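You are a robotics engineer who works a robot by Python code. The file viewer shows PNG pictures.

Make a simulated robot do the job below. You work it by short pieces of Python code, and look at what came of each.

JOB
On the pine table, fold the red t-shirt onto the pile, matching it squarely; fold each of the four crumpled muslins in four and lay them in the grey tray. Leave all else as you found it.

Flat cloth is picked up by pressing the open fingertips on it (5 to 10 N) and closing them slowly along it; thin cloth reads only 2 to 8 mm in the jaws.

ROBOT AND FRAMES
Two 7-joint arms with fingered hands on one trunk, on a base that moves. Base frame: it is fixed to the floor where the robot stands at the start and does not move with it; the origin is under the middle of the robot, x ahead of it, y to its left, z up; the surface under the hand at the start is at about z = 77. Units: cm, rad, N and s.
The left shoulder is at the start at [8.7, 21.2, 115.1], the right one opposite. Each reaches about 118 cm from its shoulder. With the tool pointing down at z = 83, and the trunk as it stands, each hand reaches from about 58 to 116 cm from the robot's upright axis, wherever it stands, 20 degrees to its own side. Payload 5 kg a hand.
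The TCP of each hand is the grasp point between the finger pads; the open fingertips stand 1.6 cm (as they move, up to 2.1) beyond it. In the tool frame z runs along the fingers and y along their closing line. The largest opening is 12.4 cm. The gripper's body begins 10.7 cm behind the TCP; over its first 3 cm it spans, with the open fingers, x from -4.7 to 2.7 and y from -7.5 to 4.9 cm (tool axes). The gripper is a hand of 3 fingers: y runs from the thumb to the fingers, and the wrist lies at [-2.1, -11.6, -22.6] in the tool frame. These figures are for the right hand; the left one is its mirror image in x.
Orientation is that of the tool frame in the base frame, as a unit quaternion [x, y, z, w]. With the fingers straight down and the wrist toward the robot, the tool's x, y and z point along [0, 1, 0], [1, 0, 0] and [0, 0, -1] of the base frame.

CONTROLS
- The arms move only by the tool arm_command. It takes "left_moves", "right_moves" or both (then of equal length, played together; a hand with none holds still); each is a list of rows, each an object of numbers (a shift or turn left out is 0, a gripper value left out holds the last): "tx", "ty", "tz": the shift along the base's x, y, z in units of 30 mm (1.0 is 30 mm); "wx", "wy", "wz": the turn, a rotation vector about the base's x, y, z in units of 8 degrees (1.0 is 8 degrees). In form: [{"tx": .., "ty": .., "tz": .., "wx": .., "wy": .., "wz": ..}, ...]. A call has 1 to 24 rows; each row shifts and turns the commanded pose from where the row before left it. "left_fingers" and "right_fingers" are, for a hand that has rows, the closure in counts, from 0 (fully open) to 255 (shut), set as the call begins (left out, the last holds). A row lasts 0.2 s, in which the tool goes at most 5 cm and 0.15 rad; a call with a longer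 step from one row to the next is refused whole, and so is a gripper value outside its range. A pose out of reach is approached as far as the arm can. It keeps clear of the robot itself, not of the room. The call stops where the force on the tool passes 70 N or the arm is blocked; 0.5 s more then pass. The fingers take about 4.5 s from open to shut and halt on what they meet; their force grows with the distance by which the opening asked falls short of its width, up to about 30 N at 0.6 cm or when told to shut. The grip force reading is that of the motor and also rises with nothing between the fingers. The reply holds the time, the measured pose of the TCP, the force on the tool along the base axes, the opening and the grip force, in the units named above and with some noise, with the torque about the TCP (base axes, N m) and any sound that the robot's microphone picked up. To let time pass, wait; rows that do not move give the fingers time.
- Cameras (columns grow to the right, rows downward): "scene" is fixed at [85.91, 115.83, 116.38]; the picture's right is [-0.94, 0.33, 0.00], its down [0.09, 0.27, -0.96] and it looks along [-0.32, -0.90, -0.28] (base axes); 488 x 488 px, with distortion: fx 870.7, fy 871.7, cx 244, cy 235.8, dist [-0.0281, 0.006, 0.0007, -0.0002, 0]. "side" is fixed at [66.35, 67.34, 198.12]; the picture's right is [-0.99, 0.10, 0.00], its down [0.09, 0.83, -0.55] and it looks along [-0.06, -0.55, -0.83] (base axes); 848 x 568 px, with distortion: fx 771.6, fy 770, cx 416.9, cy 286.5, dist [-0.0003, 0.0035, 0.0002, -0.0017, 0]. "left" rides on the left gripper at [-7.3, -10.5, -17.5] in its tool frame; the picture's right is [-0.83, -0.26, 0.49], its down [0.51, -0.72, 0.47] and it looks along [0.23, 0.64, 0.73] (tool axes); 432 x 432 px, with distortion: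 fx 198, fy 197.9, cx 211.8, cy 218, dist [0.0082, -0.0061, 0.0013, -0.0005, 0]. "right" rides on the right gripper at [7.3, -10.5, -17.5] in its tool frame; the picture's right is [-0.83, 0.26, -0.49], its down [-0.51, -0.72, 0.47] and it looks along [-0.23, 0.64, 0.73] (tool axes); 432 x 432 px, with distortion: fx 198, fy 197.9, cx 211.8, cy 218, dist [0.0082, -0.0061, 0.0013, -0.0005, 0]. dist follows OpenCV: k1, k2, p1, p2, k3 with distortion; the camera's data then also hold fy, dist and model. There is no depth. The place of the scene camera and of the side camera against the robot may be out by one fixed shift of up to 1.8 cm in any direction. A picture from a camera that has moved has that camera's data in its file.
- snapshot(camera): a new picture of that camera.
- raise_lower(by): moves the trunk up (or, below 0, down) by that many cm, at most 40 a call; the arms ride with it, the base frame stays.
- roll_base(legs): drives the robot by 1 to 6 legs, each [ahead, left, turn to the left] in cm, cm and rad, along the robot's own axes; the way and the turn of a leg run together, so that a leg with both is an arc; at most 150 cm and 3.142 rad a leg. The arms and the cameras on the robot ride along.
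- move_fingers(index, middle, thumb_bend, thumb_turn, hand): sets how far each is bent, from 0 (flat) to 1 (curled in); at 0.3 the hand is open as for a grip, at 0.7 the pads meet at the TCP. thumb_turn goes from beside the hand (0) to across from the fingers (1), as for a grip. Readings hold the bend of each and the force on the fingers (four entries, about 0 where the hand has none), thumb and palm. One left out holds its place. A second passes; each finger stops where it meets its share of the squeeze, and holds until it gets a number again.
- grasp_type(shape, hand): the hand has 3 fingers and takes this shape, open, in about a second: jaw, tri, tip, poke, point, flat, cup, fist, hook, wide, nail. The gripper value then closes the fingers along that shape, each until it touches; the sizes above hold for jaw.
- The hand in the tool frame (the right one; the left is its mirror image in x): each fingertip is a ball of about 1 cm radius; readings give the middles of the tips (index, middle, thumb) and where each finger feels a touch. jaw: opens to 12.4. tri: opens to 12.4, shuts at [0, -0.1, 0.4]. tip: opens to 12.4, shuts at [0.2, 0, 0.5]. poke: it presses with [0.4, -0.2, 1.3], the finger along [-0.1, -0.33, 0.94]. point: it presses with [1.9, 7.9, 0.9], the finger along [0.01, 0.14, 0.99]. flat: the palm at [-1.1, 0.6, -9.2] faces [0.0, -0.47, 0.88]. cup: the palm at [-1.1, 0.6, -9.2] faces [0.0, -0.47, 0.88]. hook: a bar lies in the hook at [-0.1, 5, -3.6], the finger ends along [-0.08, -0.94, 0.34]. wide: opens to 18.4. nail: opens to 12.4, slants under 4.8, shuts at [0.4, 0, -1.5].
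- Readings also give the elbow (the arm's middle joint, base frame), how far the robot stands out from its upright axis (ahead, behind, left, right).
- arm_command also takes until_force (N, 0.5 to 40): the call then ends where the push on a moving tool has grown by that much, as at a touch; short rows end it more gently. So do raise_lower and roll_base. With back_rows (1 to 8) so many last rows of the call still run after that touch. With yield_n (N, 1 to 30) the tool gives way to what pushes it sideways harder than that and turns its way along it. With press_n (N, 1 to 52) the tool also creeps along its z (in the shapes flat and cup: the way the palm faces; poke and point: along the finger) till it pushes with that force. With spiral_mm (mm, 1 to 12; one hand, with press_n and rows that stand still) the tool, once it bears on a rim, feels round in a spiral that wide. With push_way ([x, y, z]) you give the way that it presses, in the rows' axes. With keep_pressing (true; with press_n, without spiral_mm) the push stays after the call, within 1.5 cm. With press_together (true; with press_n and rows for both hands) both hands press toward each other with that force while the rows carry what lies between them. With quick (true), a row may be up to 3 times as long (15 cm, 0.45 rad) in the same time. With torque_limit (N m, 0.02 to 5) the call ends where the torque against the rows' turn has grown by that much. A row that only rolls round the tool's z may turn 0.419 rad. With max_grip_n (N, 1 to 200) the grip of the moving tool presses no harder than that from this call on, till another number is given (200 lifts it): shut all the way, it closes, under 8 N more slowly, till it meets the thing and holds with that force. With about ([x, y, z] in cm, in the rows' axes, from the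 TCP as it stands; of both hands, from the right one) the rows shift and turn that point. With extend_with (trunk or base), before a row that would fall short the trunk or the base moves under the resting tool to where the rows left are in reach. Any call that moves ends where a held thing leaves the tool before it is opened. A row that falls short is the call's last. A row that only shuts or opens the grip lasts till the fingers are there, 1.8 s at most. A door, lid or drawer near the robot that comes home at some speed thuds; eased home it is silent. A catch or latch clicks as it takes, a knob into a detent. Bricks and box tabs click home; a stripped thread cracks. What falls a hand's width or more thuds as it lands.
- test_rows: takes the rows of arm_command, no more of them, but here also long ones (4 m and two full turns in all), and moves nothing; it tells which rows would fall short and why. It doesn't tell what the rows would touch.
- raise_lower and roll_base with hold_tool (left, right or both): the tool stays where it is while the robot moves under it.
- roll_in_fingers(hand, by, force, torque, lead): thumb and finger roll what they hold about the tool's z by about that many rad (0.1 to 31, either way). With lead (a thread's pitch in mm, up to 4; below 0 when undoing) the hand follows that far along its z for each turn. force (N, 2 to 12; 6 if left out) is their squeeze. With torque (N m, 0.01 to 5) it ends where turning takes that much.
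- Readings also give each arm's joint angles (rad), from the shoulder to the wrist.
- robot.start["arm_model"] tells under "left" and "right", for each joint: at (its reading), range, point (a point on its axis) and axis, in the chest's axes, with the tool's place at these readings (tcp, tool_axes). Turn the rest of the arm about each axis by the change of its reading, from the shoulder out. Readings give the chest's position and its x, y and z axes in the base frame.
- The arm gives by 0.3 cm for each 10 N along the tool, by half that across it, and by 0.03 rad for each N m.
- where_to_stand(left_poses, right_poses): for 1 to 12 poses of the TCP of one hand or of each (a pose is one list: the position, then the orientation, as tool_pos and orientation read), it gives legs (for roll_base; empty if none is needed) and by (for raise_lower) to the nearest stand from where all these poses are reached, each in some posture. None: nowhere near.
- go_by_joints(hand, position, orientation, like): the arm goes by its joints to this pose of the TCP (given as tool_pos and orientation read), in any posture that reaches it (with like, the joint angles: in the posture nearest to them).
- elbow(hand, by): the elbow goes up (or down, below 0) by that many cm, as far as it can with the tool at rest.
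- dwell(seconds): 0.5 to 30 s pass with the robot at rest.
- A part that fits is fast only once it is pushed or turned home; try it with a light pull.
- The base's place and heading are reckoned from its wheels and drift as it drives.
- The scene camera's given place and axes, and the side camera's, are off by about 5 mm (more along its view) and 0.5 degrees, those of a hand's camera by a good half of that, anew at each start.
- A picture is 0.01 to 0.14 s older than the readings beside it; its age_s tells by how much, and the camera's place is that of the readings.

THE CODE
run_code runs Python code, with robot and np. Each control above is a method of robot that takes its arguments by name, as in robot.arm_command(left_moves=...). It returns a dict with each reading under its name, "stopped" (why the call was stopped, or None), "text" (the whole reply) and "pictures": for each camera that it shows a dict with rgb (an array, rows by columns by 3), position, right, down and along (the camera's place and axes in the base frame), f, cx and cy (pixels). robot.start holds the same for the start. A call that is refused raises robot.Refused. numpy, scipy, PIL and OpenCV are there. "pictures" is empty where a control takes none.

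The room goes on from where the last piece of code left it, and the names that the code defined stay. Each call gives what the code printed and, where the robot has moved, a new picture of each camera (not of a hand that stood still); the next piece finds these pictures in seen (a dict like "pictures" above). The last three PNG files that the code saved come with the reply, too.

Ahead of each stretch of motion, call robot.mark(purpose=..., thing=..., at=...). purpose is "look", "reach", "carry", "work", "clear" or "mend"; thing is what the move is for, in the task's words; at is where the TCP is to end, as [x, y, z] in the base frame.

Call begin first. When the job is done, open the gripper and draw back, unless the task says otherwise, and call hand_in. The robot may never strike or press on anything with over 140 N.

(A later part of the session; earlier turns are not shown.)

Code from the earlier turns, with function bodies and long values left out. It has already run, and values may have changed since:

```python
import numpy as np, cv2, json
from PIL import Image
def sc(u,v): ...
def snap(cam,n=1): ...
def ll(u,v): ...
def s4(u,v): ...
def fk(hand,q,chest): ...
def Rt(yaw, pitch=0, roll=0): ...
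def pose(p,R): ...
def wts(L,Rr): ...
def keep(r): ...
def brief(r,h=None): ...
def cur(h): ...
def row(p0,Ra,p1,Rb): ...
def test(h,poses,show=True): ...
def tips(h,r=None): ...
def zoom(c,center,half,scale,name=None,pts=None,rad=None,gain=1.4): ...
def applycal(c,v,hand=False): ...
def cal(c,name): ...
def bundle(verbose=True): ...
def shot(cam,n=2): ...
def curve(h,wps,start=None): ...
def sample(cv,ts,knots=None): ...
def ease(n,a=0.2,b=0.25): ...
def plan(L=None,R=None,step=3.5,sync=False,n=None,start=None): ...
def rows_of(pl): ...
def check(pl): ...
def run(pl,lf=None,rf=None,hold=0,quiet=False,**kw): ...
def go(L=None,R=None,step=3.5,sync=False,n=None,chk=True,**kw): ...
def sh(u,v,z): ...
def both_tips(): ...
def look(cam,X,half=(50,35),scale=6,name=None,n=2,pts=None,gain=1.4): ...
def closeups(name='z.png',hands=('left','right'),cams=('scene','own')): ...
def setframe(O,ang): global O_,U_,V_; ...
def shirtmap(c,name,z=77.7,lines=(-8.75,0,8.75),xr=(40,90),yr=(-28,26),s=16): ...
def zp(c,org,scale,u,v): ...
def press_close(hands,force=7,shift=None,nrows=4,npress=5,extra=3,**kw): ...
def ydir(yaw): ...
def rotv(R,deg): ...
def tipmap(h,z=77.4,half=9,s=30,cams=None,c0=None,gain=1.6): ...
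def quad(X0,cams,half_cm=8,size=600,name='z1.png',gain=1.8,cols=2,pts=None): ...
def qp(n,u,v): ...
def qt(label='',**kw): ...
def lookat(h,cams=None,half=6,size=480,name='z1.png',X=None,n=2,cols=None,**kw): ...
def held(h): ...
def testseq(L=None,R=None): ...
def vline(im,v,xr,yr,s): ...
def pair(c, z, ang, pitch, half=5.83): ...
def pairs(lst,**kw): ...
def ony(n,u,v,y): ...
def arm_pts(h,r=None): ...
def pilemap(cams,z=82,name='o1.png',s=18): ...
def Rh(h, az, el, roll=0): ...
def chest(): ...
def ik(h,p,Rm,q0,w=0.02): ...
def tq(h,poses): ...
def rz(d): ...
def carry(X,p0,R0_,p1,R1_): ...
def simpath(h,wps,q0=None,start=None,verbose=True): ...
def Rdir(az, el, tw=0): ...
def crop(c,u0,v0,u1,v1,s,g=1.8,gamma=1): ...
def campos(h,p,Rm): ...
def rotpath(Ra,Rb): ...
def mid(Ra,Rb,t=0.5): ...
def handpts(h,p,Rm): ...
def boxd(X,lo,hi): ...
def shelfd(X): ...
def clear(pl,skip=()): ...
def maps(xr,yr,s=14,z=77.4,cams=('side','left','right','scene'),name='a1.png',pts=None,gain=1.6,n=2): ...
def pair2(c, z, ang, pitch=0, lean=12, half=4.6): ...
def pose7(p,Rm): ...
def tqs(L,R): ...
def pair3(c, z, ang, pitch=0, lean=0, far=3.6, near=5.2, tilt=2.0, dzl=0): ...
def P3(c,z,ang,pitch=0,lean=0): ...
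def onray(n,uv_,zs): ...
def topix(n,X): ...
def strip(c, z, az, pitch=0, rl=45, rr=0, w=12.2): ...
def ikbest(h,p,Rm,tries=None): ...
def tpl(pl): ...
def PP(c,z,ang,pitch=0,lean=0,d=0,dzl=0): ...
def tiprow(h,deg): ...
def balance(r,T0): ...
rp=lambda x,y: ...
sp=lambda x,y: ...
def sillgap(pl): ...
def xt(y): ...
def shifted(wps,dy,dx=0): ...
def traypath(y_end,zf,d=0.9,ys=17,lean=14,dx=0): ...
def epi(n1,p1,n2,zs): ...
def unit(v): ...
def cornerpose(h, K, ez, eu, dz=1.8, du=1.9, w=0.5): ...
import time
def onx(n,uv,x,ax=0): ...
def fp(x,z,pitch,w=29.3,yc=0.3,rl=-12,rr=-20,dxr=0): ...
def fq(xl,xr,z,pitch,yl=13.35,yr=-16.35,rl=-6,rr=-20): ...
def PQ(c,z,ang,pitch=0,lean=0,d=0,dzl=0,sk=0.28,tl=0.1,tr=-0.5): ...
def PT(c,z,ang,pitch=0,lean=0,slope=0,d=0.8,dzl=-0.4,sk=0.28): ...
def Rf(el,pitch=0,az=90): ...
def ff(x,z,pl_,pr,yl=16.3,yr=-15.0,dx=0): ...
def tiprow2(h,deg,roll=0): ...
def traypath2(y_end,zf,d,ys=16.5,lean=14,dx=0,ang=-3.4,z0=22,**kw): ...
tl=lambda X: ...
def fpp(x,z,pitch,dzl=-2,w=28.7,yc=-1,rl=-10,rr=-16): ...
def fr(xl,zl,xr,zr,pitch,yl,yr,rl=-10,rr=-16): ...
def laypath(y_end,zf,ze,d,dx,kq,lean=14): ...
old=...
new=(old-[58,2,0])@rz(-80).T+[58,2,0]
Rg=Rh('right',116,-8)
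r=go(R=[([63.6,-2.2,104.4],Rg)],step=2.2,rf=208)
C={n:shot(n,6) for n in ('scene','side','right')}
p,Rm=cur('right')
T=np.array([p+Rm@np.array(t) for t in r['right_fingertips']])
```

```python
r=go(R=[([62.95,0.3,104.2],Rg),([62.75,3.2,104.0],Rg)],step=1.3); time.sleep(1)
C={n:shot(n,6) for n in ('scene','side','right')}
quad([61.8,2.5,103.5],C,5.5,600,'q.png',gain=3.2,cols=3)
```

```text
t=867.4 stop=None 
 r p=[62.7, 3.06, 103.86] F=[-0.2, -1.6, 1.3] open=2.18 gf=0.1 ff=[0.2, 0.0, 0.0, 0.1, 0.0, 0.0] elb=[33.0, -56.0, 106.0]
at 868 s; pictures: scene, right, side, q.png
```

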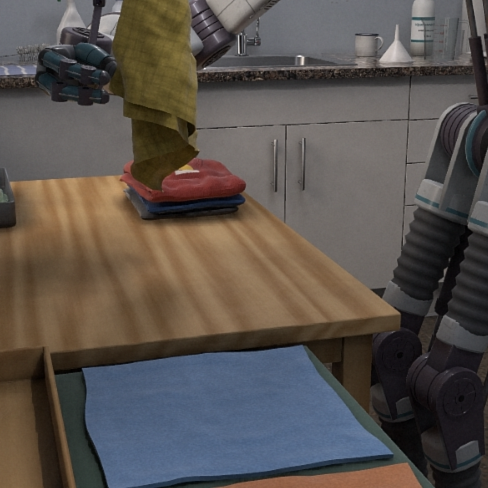

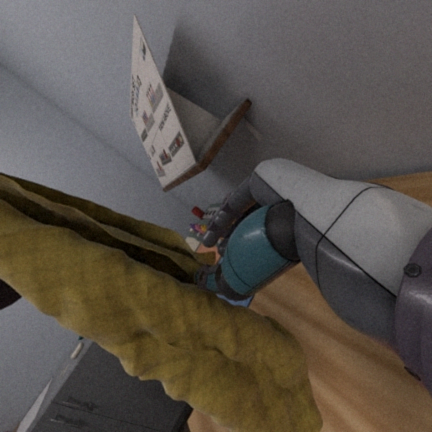

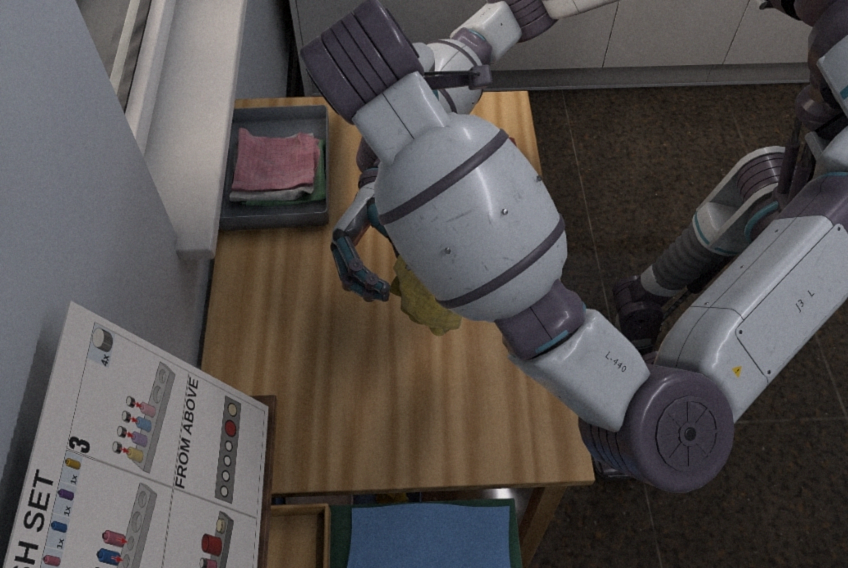

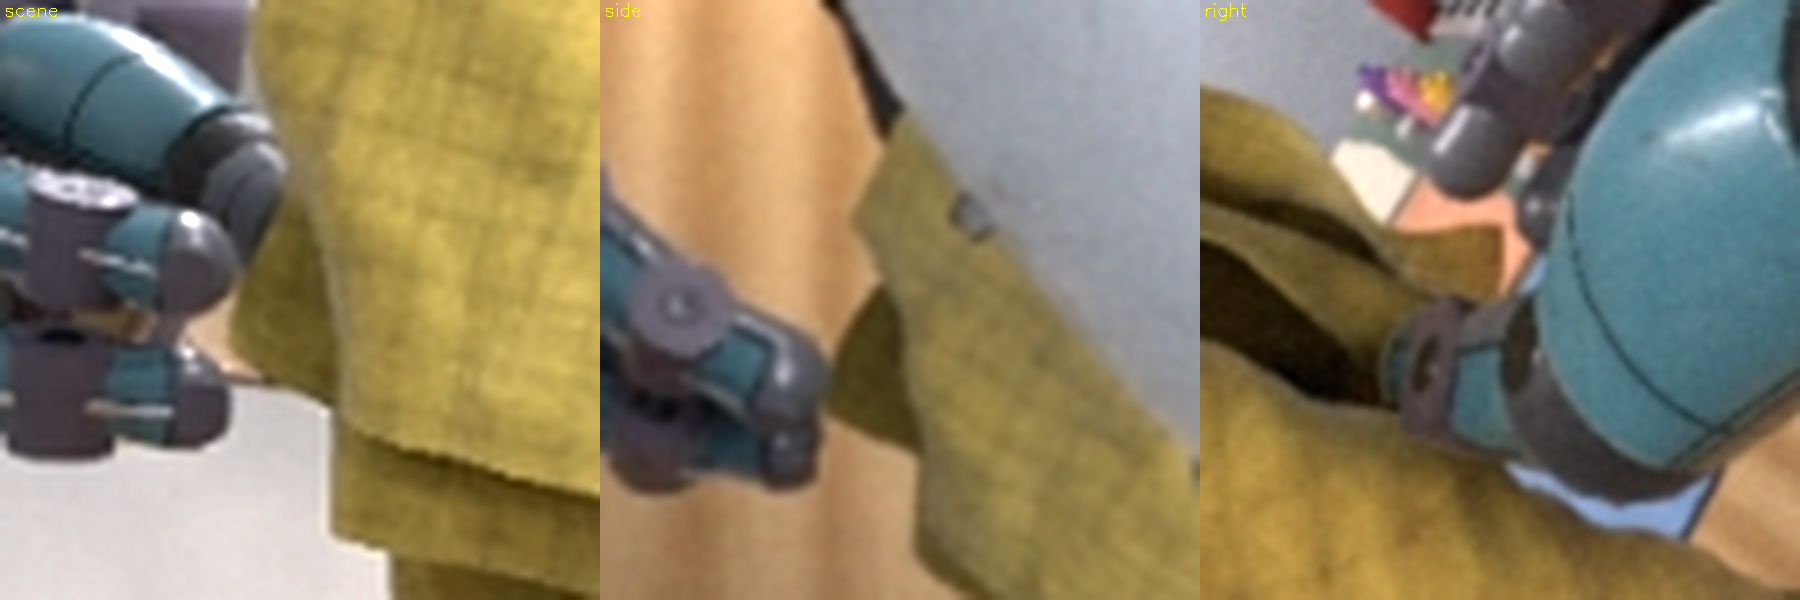

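```python
p,Rm=cur('right'); T=np.array([p+Rm@np.array(t) for t in r['right_fingertips']]); print(T.round(2))
K=qt('corner',scene=(232,350),side=(826,403),right=(1500,228))
qt('corner',scene=(232,350),side=(826,403))
qt('valley top',scene=(285,170),side=(885,285))
qt('valley bot',scene=(330,408),side=(918,455))
qt('crest',scene=(345,428),side=(918,555))
for q in [(1500,228),(1390,240),(1400,272),(1500,295),(1340,320),(1385,345),(1270,265),(1385,400)]:
    print(q,[onx('right',q,y,1).tolist() for y in (0,1,2,3,4)])
C={n:shot(n,10) for n in ('right',)}
quad([60.8,2.5,105],C,5.5,1000,'q.png',gain=4.5,cols=1)
a=np.array(Image.open('q.png')).astype(float)/255; Image.fromarray((255*a**0.6).astype(np.uint8)).save('q.png')
```

```text
[[ 64.35   4.52 104.59]
 [ 64.44   4.2  102.35]
 [ 60.59   2.44 103.76]]
corner [ 63.4    4.4  103.24] [0.33 0.14 0.29]
corner [ 63.44   4.   102.91] [0.06 0.06]
valley top [ 62.29   3.64 106.01] [0.08 0.08]
valley bot [ 61.84   4.64 101.89] [0.06 0.06]
crest [ 62.03   6.72 101.79] [0.05 0.05]
(1500, 228) [[62.5, 0.0, 105.7], [62.7, 1.0, 105.2], [62.8, 2.0, 104.7], [63.0, 3.0, 104.2], [63.1, 4.0, 103.7]]
(1390, 240) [[61.4, -0.0, 107.1], [61.5, 1.0, 106.7], [61.6, 2.0, 106.3], [61.7, 3.0, 106.0], [61.8, 4.0, 105.6]]
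(1400, 272) [[61.1, 0.0, 106.7], [61.2, 1.0, 106.3], [61.2, 2.0, 105.9], [61.3, 3.0, 105.5], [61.4, 4.0, 105.0]]
(1500, 295) [[61.6, 0.0, 105.1], [61.7, 1.0, 104.5], [61.8, 2.0, 104.0], [62.0, 3.0, 103.5], [62.1, 4.0, 103.0]]
(1340, 320) [[60.1, 0.0, 107.2], [60.1, 1.0, 106.8], [60.1, 2.0, 106.4], [60.1, 3.0, 106.0], [60.1, 4.0, 105.6]]
(1385, 345) [[60.1, 0.0, 106.3], [60.1, 1.0, 105.9], [60.1, 2.0, 105.4], [60.1, 3.0, 105.0], [60.1, 4.0, 104.6]]
(1270, 265) [[60.2, 0.0, 108.5], [60.2, 1.0, 108.2], [60.2, 2.0, 107.9], [60.2, 3.0, 107.6], [60.3, 4.0, 107.3]]
(1385, 400) [[59.4, 0.0, 105.9], [59.4, 1.0, 105.4], [59.3, 2.0, 104.9], [59.3, 3.0, 104.5], [59.3, 4.0, 104.0]]
at 868 s; pictures: q.png
```

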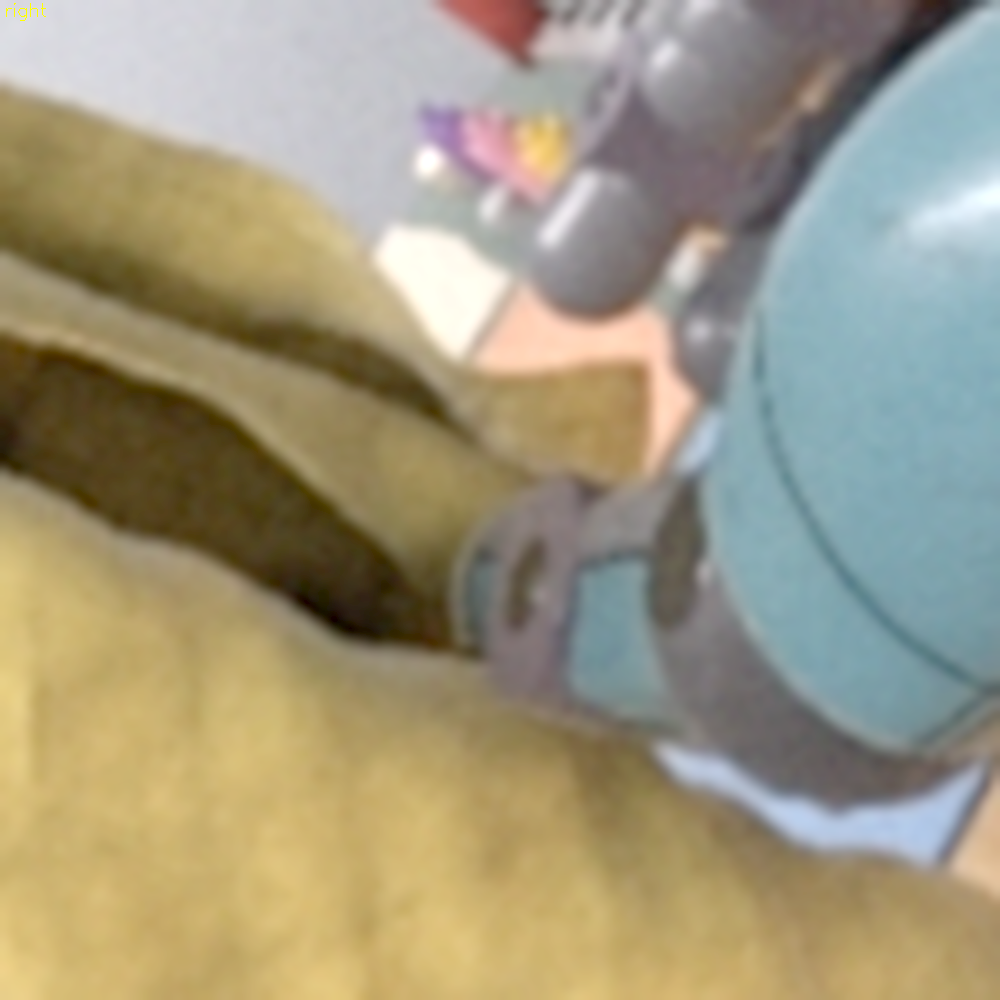

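```python
C={n:shot(n,6) for n in ('scene','side','left','right')}
quad([61,1,103],C,10,800,'q.png',gain=2.6)
for az in (145,160,175):
    print(az,tq('right',[([62.5,3,104],Rh('right',az,-5))])[:100]); simpath('right',[([62.5,3,104],Rh('right',az,-5))])
```

```text
145 OK
r [ 62.5   3.  104. ] e=0.00 q [ 1.09  0.34 -1.07  1.19  2.41 -1.18 -0.07] elb [ 39. -46. 108.] wr [ 74. -19. 104.]
160 OK
r [ 62.5   3.  104. ] e=0.00 q [ 1.2   0.2  -1.15  0.91  2.47 -1.5  -0.18] elb [ 43. -39. 112.] wr [ 80. -16. 104.]
175 OK
r [ 62.5   3.  104. ] e=0.00 q [ 1.31 -0.02 -1.21  0.52  2.45 -1.87 -0.32] elb [ 45. -29. 116.] wr [ 84. -11. 104.]
at 868 s; pictures: scene, side, q.png
```

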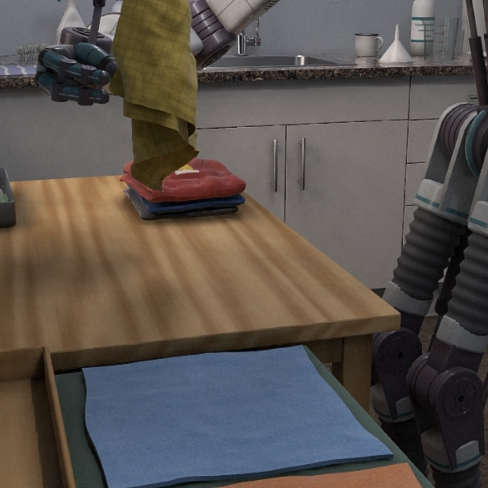

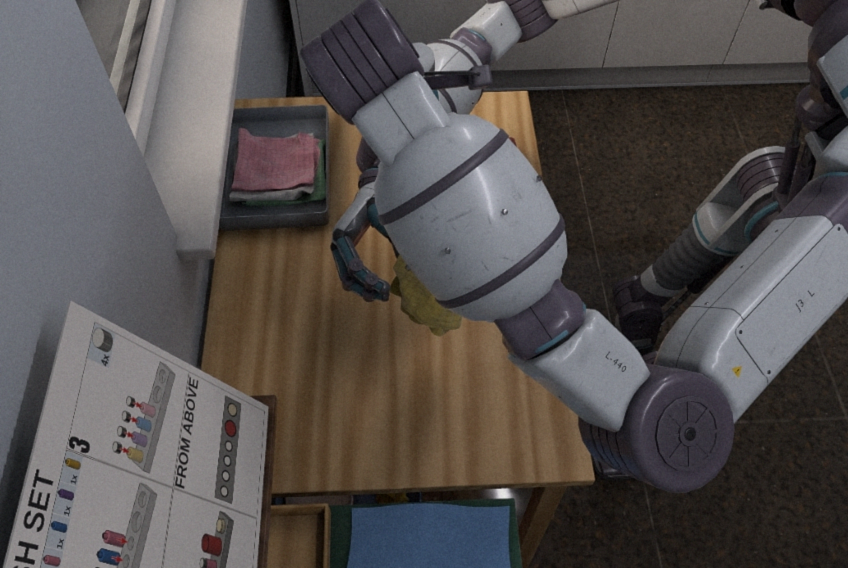

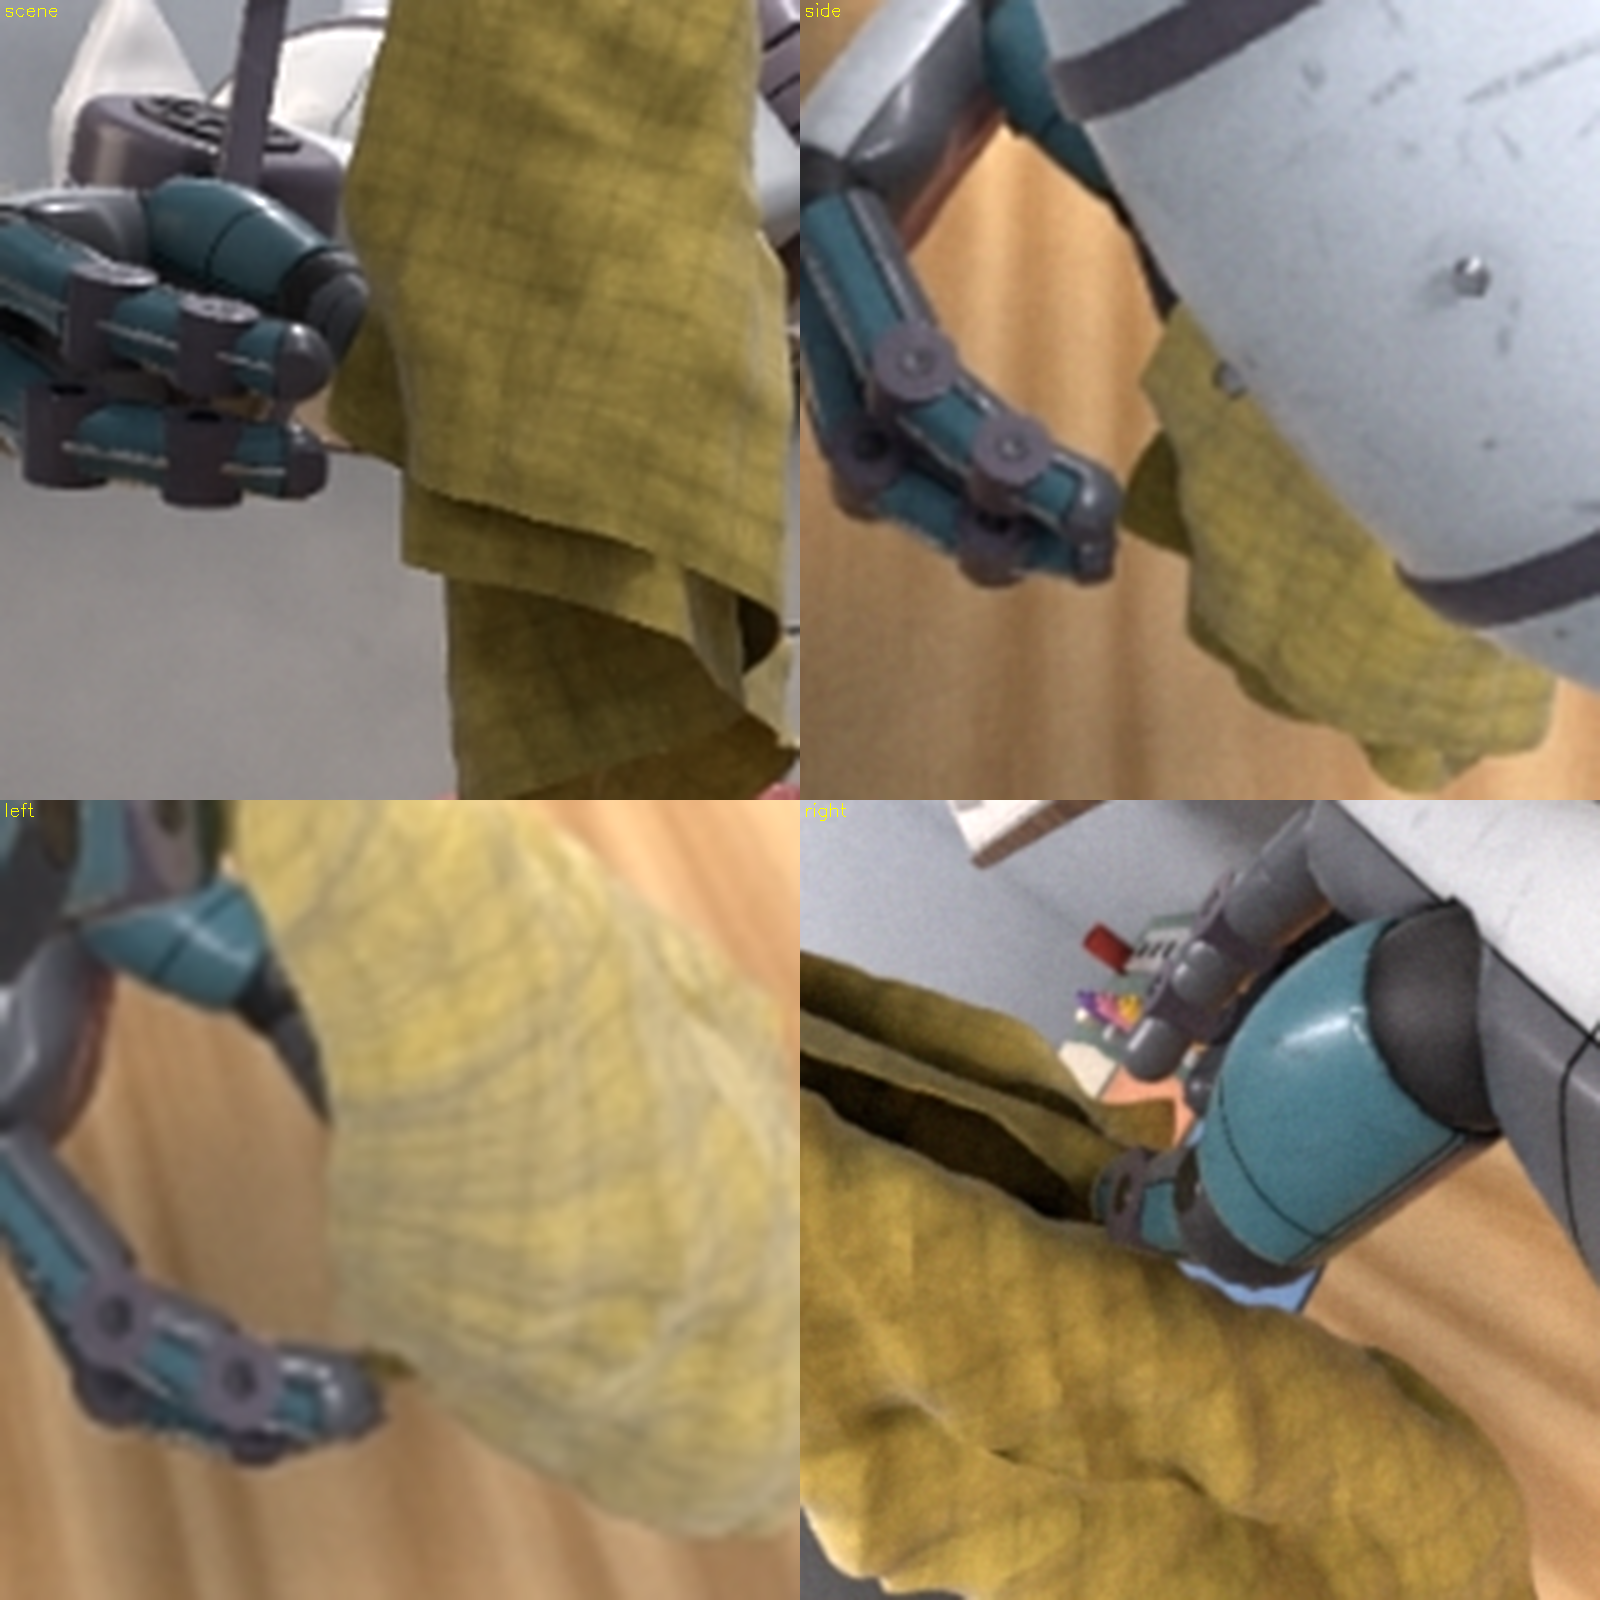

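```python
Rg=Rh('right',114,-8)
robot.mark(purpose='mend',thing='second corner of the yellow muslin',at=[63.3,-2.0,108.6])
r=go(R=[([63.1,-0.3,104.2],Rg),([63.5,-2.4,106],Rg),([63.3,-2.0,108.7],Rg)],step=1.8); time.sleep(2)
C={n:shot(n,6) for n in ('scene','side','right')}
quad([61.5,1.0,106.5],C,6,600,'q.png',gain=3.6,cols=3)
```

```text
t=869.9 stop=None 
 r p=[63.32, -1.97, 108.89] F=[0.0, -1.7, 1.0] open=2.18 gf=0.1 ff=[0.0, 0.1, 0.1, 0.1, 0.1, 0.0] elb=[32.0, -60.0, 110.0]
at 872 s; pictures: scene, right, side, q.png
```

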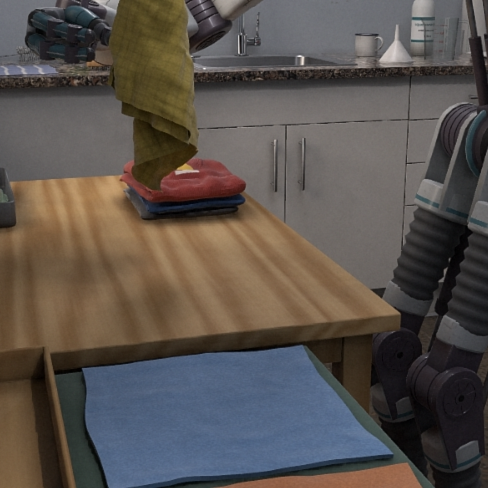

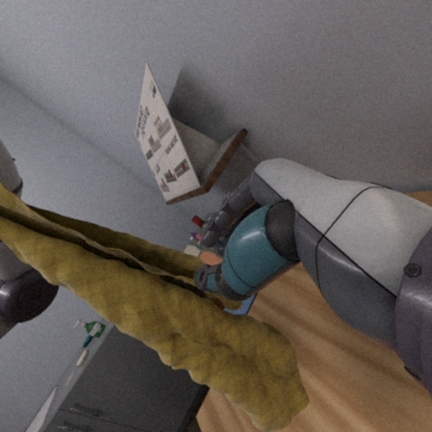

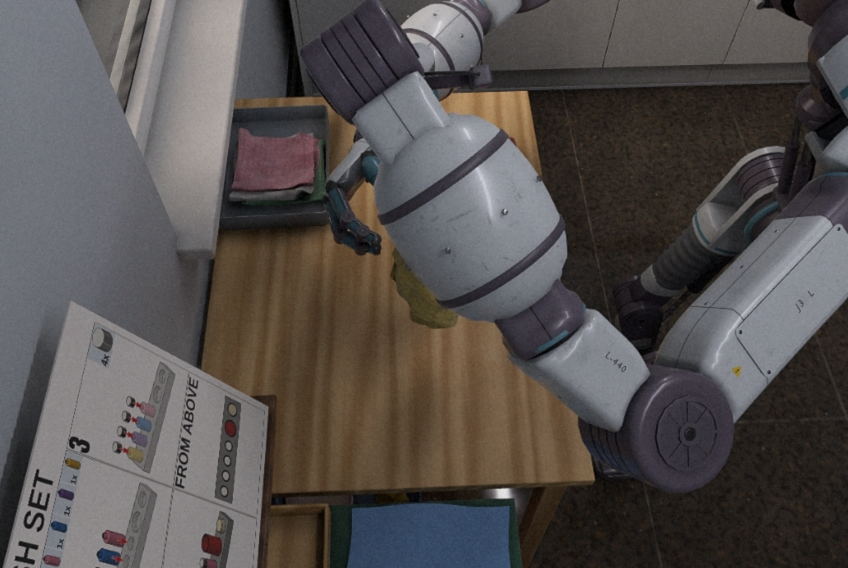

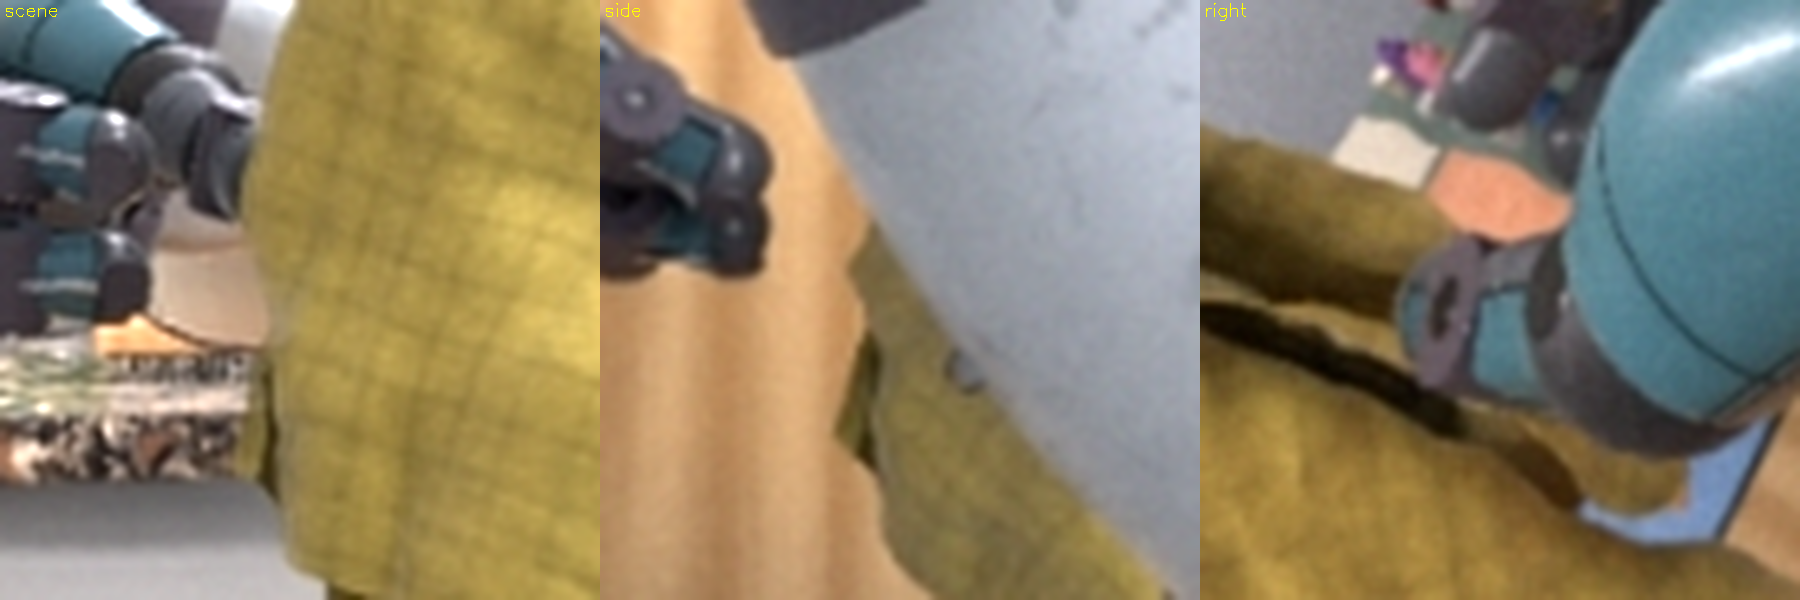

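```python
p,Rm=cur('right'); T=np.array([p+Rm@np.array(t) for t in r['right_fingertips']]); print(T.round(2))
for q in [(1330,160),(1420,190),(1460,235),(1300,300),(1395,320),(1290,315),(1400,365)]:
    print(q,[onx('right',q,y,1).tolist() for y in (0,1,2,3,4)])
qt('bulge',scene=(243,200),side=(848,272)); qt('spike',scene=(238,470),side=(835,440)); qt('crest',scene=(290,560),side=(885,545)); qt('valley',scene=(270,340),side=(865,330))
print(np.round(C['right']['position'],1))
```

```text
[[ 65.02  -0.56 109.61]
 [ 65.08  -0.88 107.37]
 [ 61.19  -2.53 108.8 ]]
(1330, 160) [[62.0, 0.0, 111.5], [62.1, 1.0, 111.2], [62.2, 2.0, 110.8], [62.3, 3.0, 110.5], [62.4, 4.0, 110.2]]
(1420, 190) [[62.4, 0.0, 109.7], [62.5, 1.0, 109.3], [62.6, 2.0, 108.9], [62.7, 3.0, 108.4], [62.9, 4.0, 108.0]]
(1460, 235) [[62.1, 0.0, 108.5], [62.2, 1.0, 108.1], [62.3, 2.0, 107.6], [62.4, 3.0, 107.1], [62.5, 4.0, 106.7]]
(1300, 300) [[59.7, 0.0, 110.6], [59.7, 1.0, 110.3], [59.7, 2.0, 109.9], [59.7, 3.0, 109.5], [59.6, 4.0, 109.1]]
(1395, 320) [[60.2, 0.0, 108.9], [60.2, 1.0, 108.4], [60.2, 2.0, 107.9], [60.3, 3.0, 107.5], [60.3, 4.0, 107.0]]
(1290, 315) [[59.4, -0.0, 110.6], [59.4, 1.0, 110.3], [59.4, 2.0, 109.9], [59.3, 3.0, 109.5], [59.3, 4.0, 109.2]]
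(1400, 365) [[59.6, 0.0, 108.3], [59.6, 1.0, 107.9], [59.6, 2.0, 107.4], [59.5, 3.0, 106.9], [59.5, 4.0, 106.4]]
bulge [ 62.78   1.59 108.66] [0.06 0.06]
spike [ 63.18   1.97 103.45] [0.02 0.02]
crest [ 62.42   3.51 101.81] [0.11 0.11]
valley [ 62.35   1.08 105.91] [0.06 0.06]
[ 60.1 -20.9 118.4]
at 872 s; pictures: none, as the robot has not moved
```

```python
off=np.array([2.13,0.56,0.09])
W=[(np.array(t)+off,Rg) for t in [(61.25,1.0,108.7),(61.0,2.7,108.4),(61.15,2.85,106.4),(61.5,2.75,104.3)]]
robot.mark(purpose='reach',thing='second corner of the yellow muslin',at=W[-1][0].round(1).tolist())
r=go(R=W,step=1.1); time.sleep(1.5)
C={n:shot(n,6) for n in ('scene','side','right')}
quad([62,2.5,104.5],C,6,600,'q.png',gain=3.6,cols=3)
```

```text
t=875.0 stop=None 
 r p=[63.57, 3.34, 104.25] F=[0.1, -1.0, 1.1] open=2.18 gf=0.1 ff=[0.1, 0.1, 0.1, 0.1, 0.0, 0.0] elb=[33.0, -55.0, 106.0]
at 876 s; pictures: scene, right, side, q.png
```

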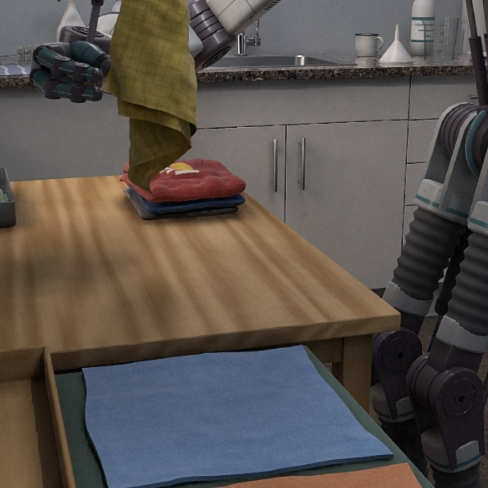

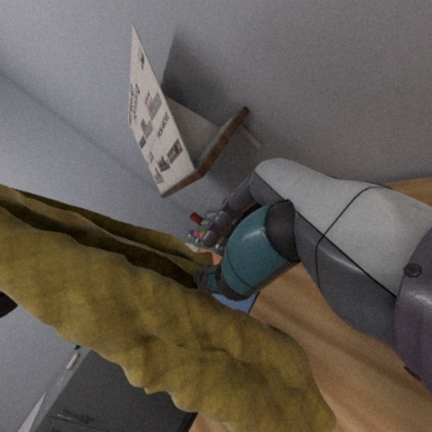

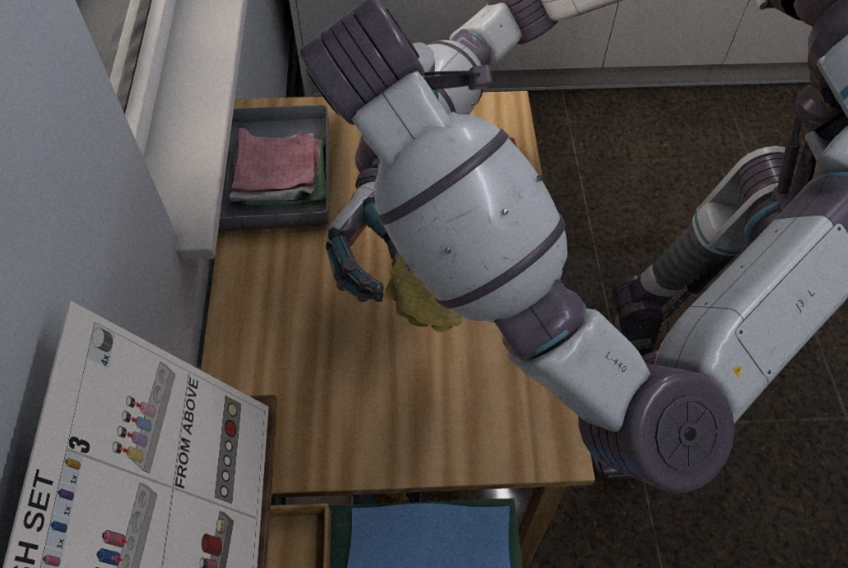

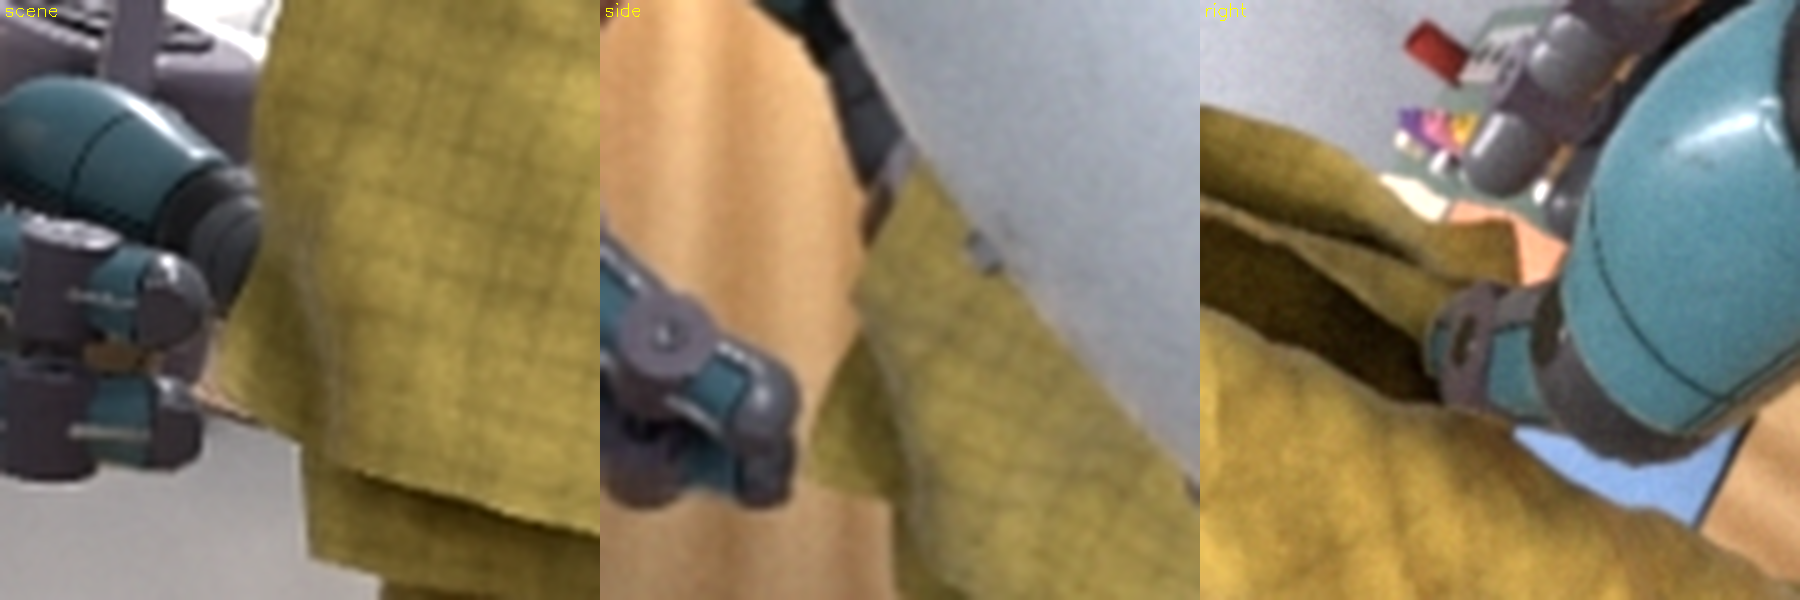

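```python
p,Rm=cur('right'); T=np.array([p+Rm@np.array(t) for t in r['right_fingertips']]); print(T.round(2))
K=qt('corner',scene=(212,378),side=(805,478),right=(1512,222))
qt('corner',scene=(212,378),side=(805,478))
qt('valley top',scene=(262,235),side=(858,330))
qt('valley bot',scene=(302,442),side=(890,503))
qt('crest',scene=(338,465),side=(920,560))
for q in [(1512,222),(1430,228),(1520,283),(1430,275),(1300,245),(1420,345),(1430,400)]:
    print(q,[onx('right',q,y,1).tolist() for y in (1,2,3,4,5)])
C={n:shot(n,8) for n in ('scene','side','left','right')}
quad([62.5,4,104],C,6,800,'q.png',gain=4)
a=np.array(Image.open('q.png')).astype(float)/255; Image.fromarray((255*a**0.7).astype(np.uint8)).save('q.png')
```

```text
[[ 65.25   4.75 105.  ]
 [ 65.34   4.44 102.75]
 [ 61.44   2.78 104.14]]
corner [ 64.31   5.7  103.64] [0.28 0.06 0.27]
corner [ 64.42   5.49 103.48] [0.12 0.12]
valley top [ 63.1    3.89 106.03] [0.04 0.04]
valley bot [ 62.74   5.43 102.19] [0.07 0.07]
crest [ 62.28   6.6  101.86] [0.09 0.09]
(1512, 222) [[63.2, 1.0, 105.9], [63.4, 2.0, 105.5], [63.6, 3.0, 105.0], [63.8, 4.0, 104.6], [63.9, 5.0, 104.1]]
(1430, 228) [[62.3, 1.0, 107.3], [62.4, 2.0, 106.9], [62.6, 3.0, 106.5], [62.7, 4.0, 106.1], [62.8, 5.0, 105.7]]
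(1520, 283) [[62.4, 1.0, 105.2], [62.5, 2.0, 104.7], [62.6, 3.0, 104.2], [62.8, 4.0, 103.7], [62.9, 5.0, 103.2]]
(1430, 275) [[61.6, 1.0, 106.8], [61.7, 2.0, 106.4], [61.8, 3.0, 106.0], [61.9, 4.0, 105.6], [61.9, 5.0, 105.2]]
(1300, 245) [[60.9, 1.0, 109.1], [60.9, 2.0, 108.9], [61.0, 3.0, 108.6], [61.0, 4.0, 108.3], [61.0, 5.0, 108.0]]
(1420, 345) [[60.5, 1.0, 106.3], [60.5, 2.0, 105.9], [60.6, 3.0, 105.4], [60.6, 4.0, 105.0], [60.6, 5.0, 104.6]]
(1430, 400) [[59.8, 1.0, 105.6], [59.8, 2.0, 105.1], [59.8, 3.0, 104.7], [59.7, 4.0, 104.2], [59.7, 5.0, 103.7]]
at 876 s; pictures: q.png
```

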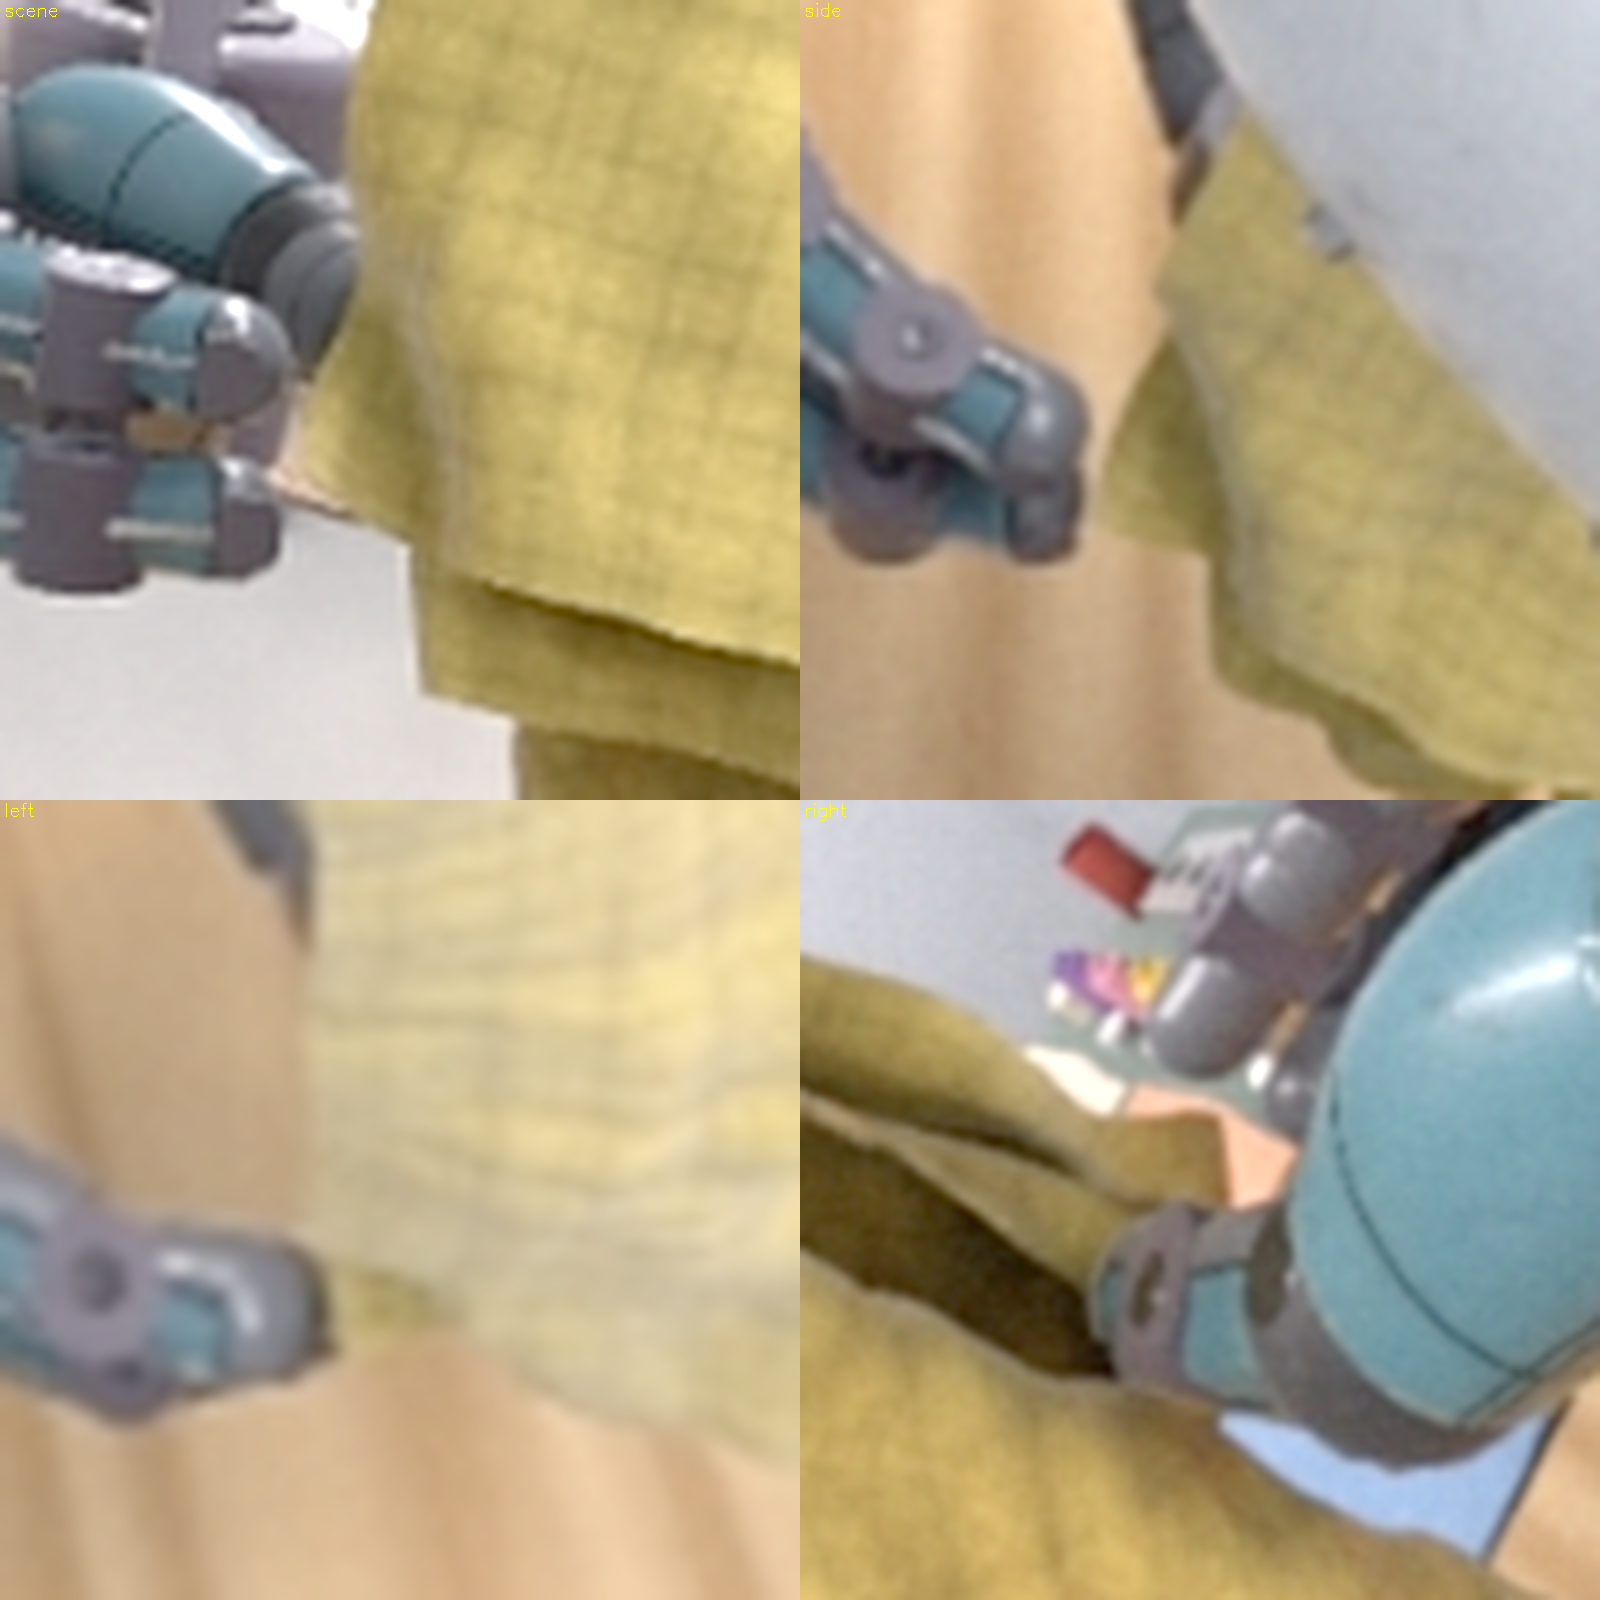

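```python
Rg=Rh('right',140,-8)
th=np.array([61.4,0.55,104.1]); pg=th-Rg@np.array([-0.05,-2.65,0.37]); print(pg)
robot.mark(purpose='mend',thing='second corner of the yellow muslin',at=pg.round(1).tolist())
r=go(R=[(pg,Rg)],step=1.2,rf=190); time.sleep(2)
C={n:shot(n,6) for n in ('scene','side','right')}
quad([62,2.0,104.5],C,6,600,'q.png',gain=3.6,cols=3)
```

```text
[ 63.37873459   2.34897385 104.20100745]
t=877.2 stop=None 
 r p=[63.38, 2.32, 104.2] F=[-0.3, -1.2, 1.0] open=2.94 gf=0.2 ff=[0.0, 0.1, 0.1, 0.0, 0.0, 0.0] elb=[38.0, -48.0, 108.0]
at 878 s; pictures: scene, right, side, q.png
```

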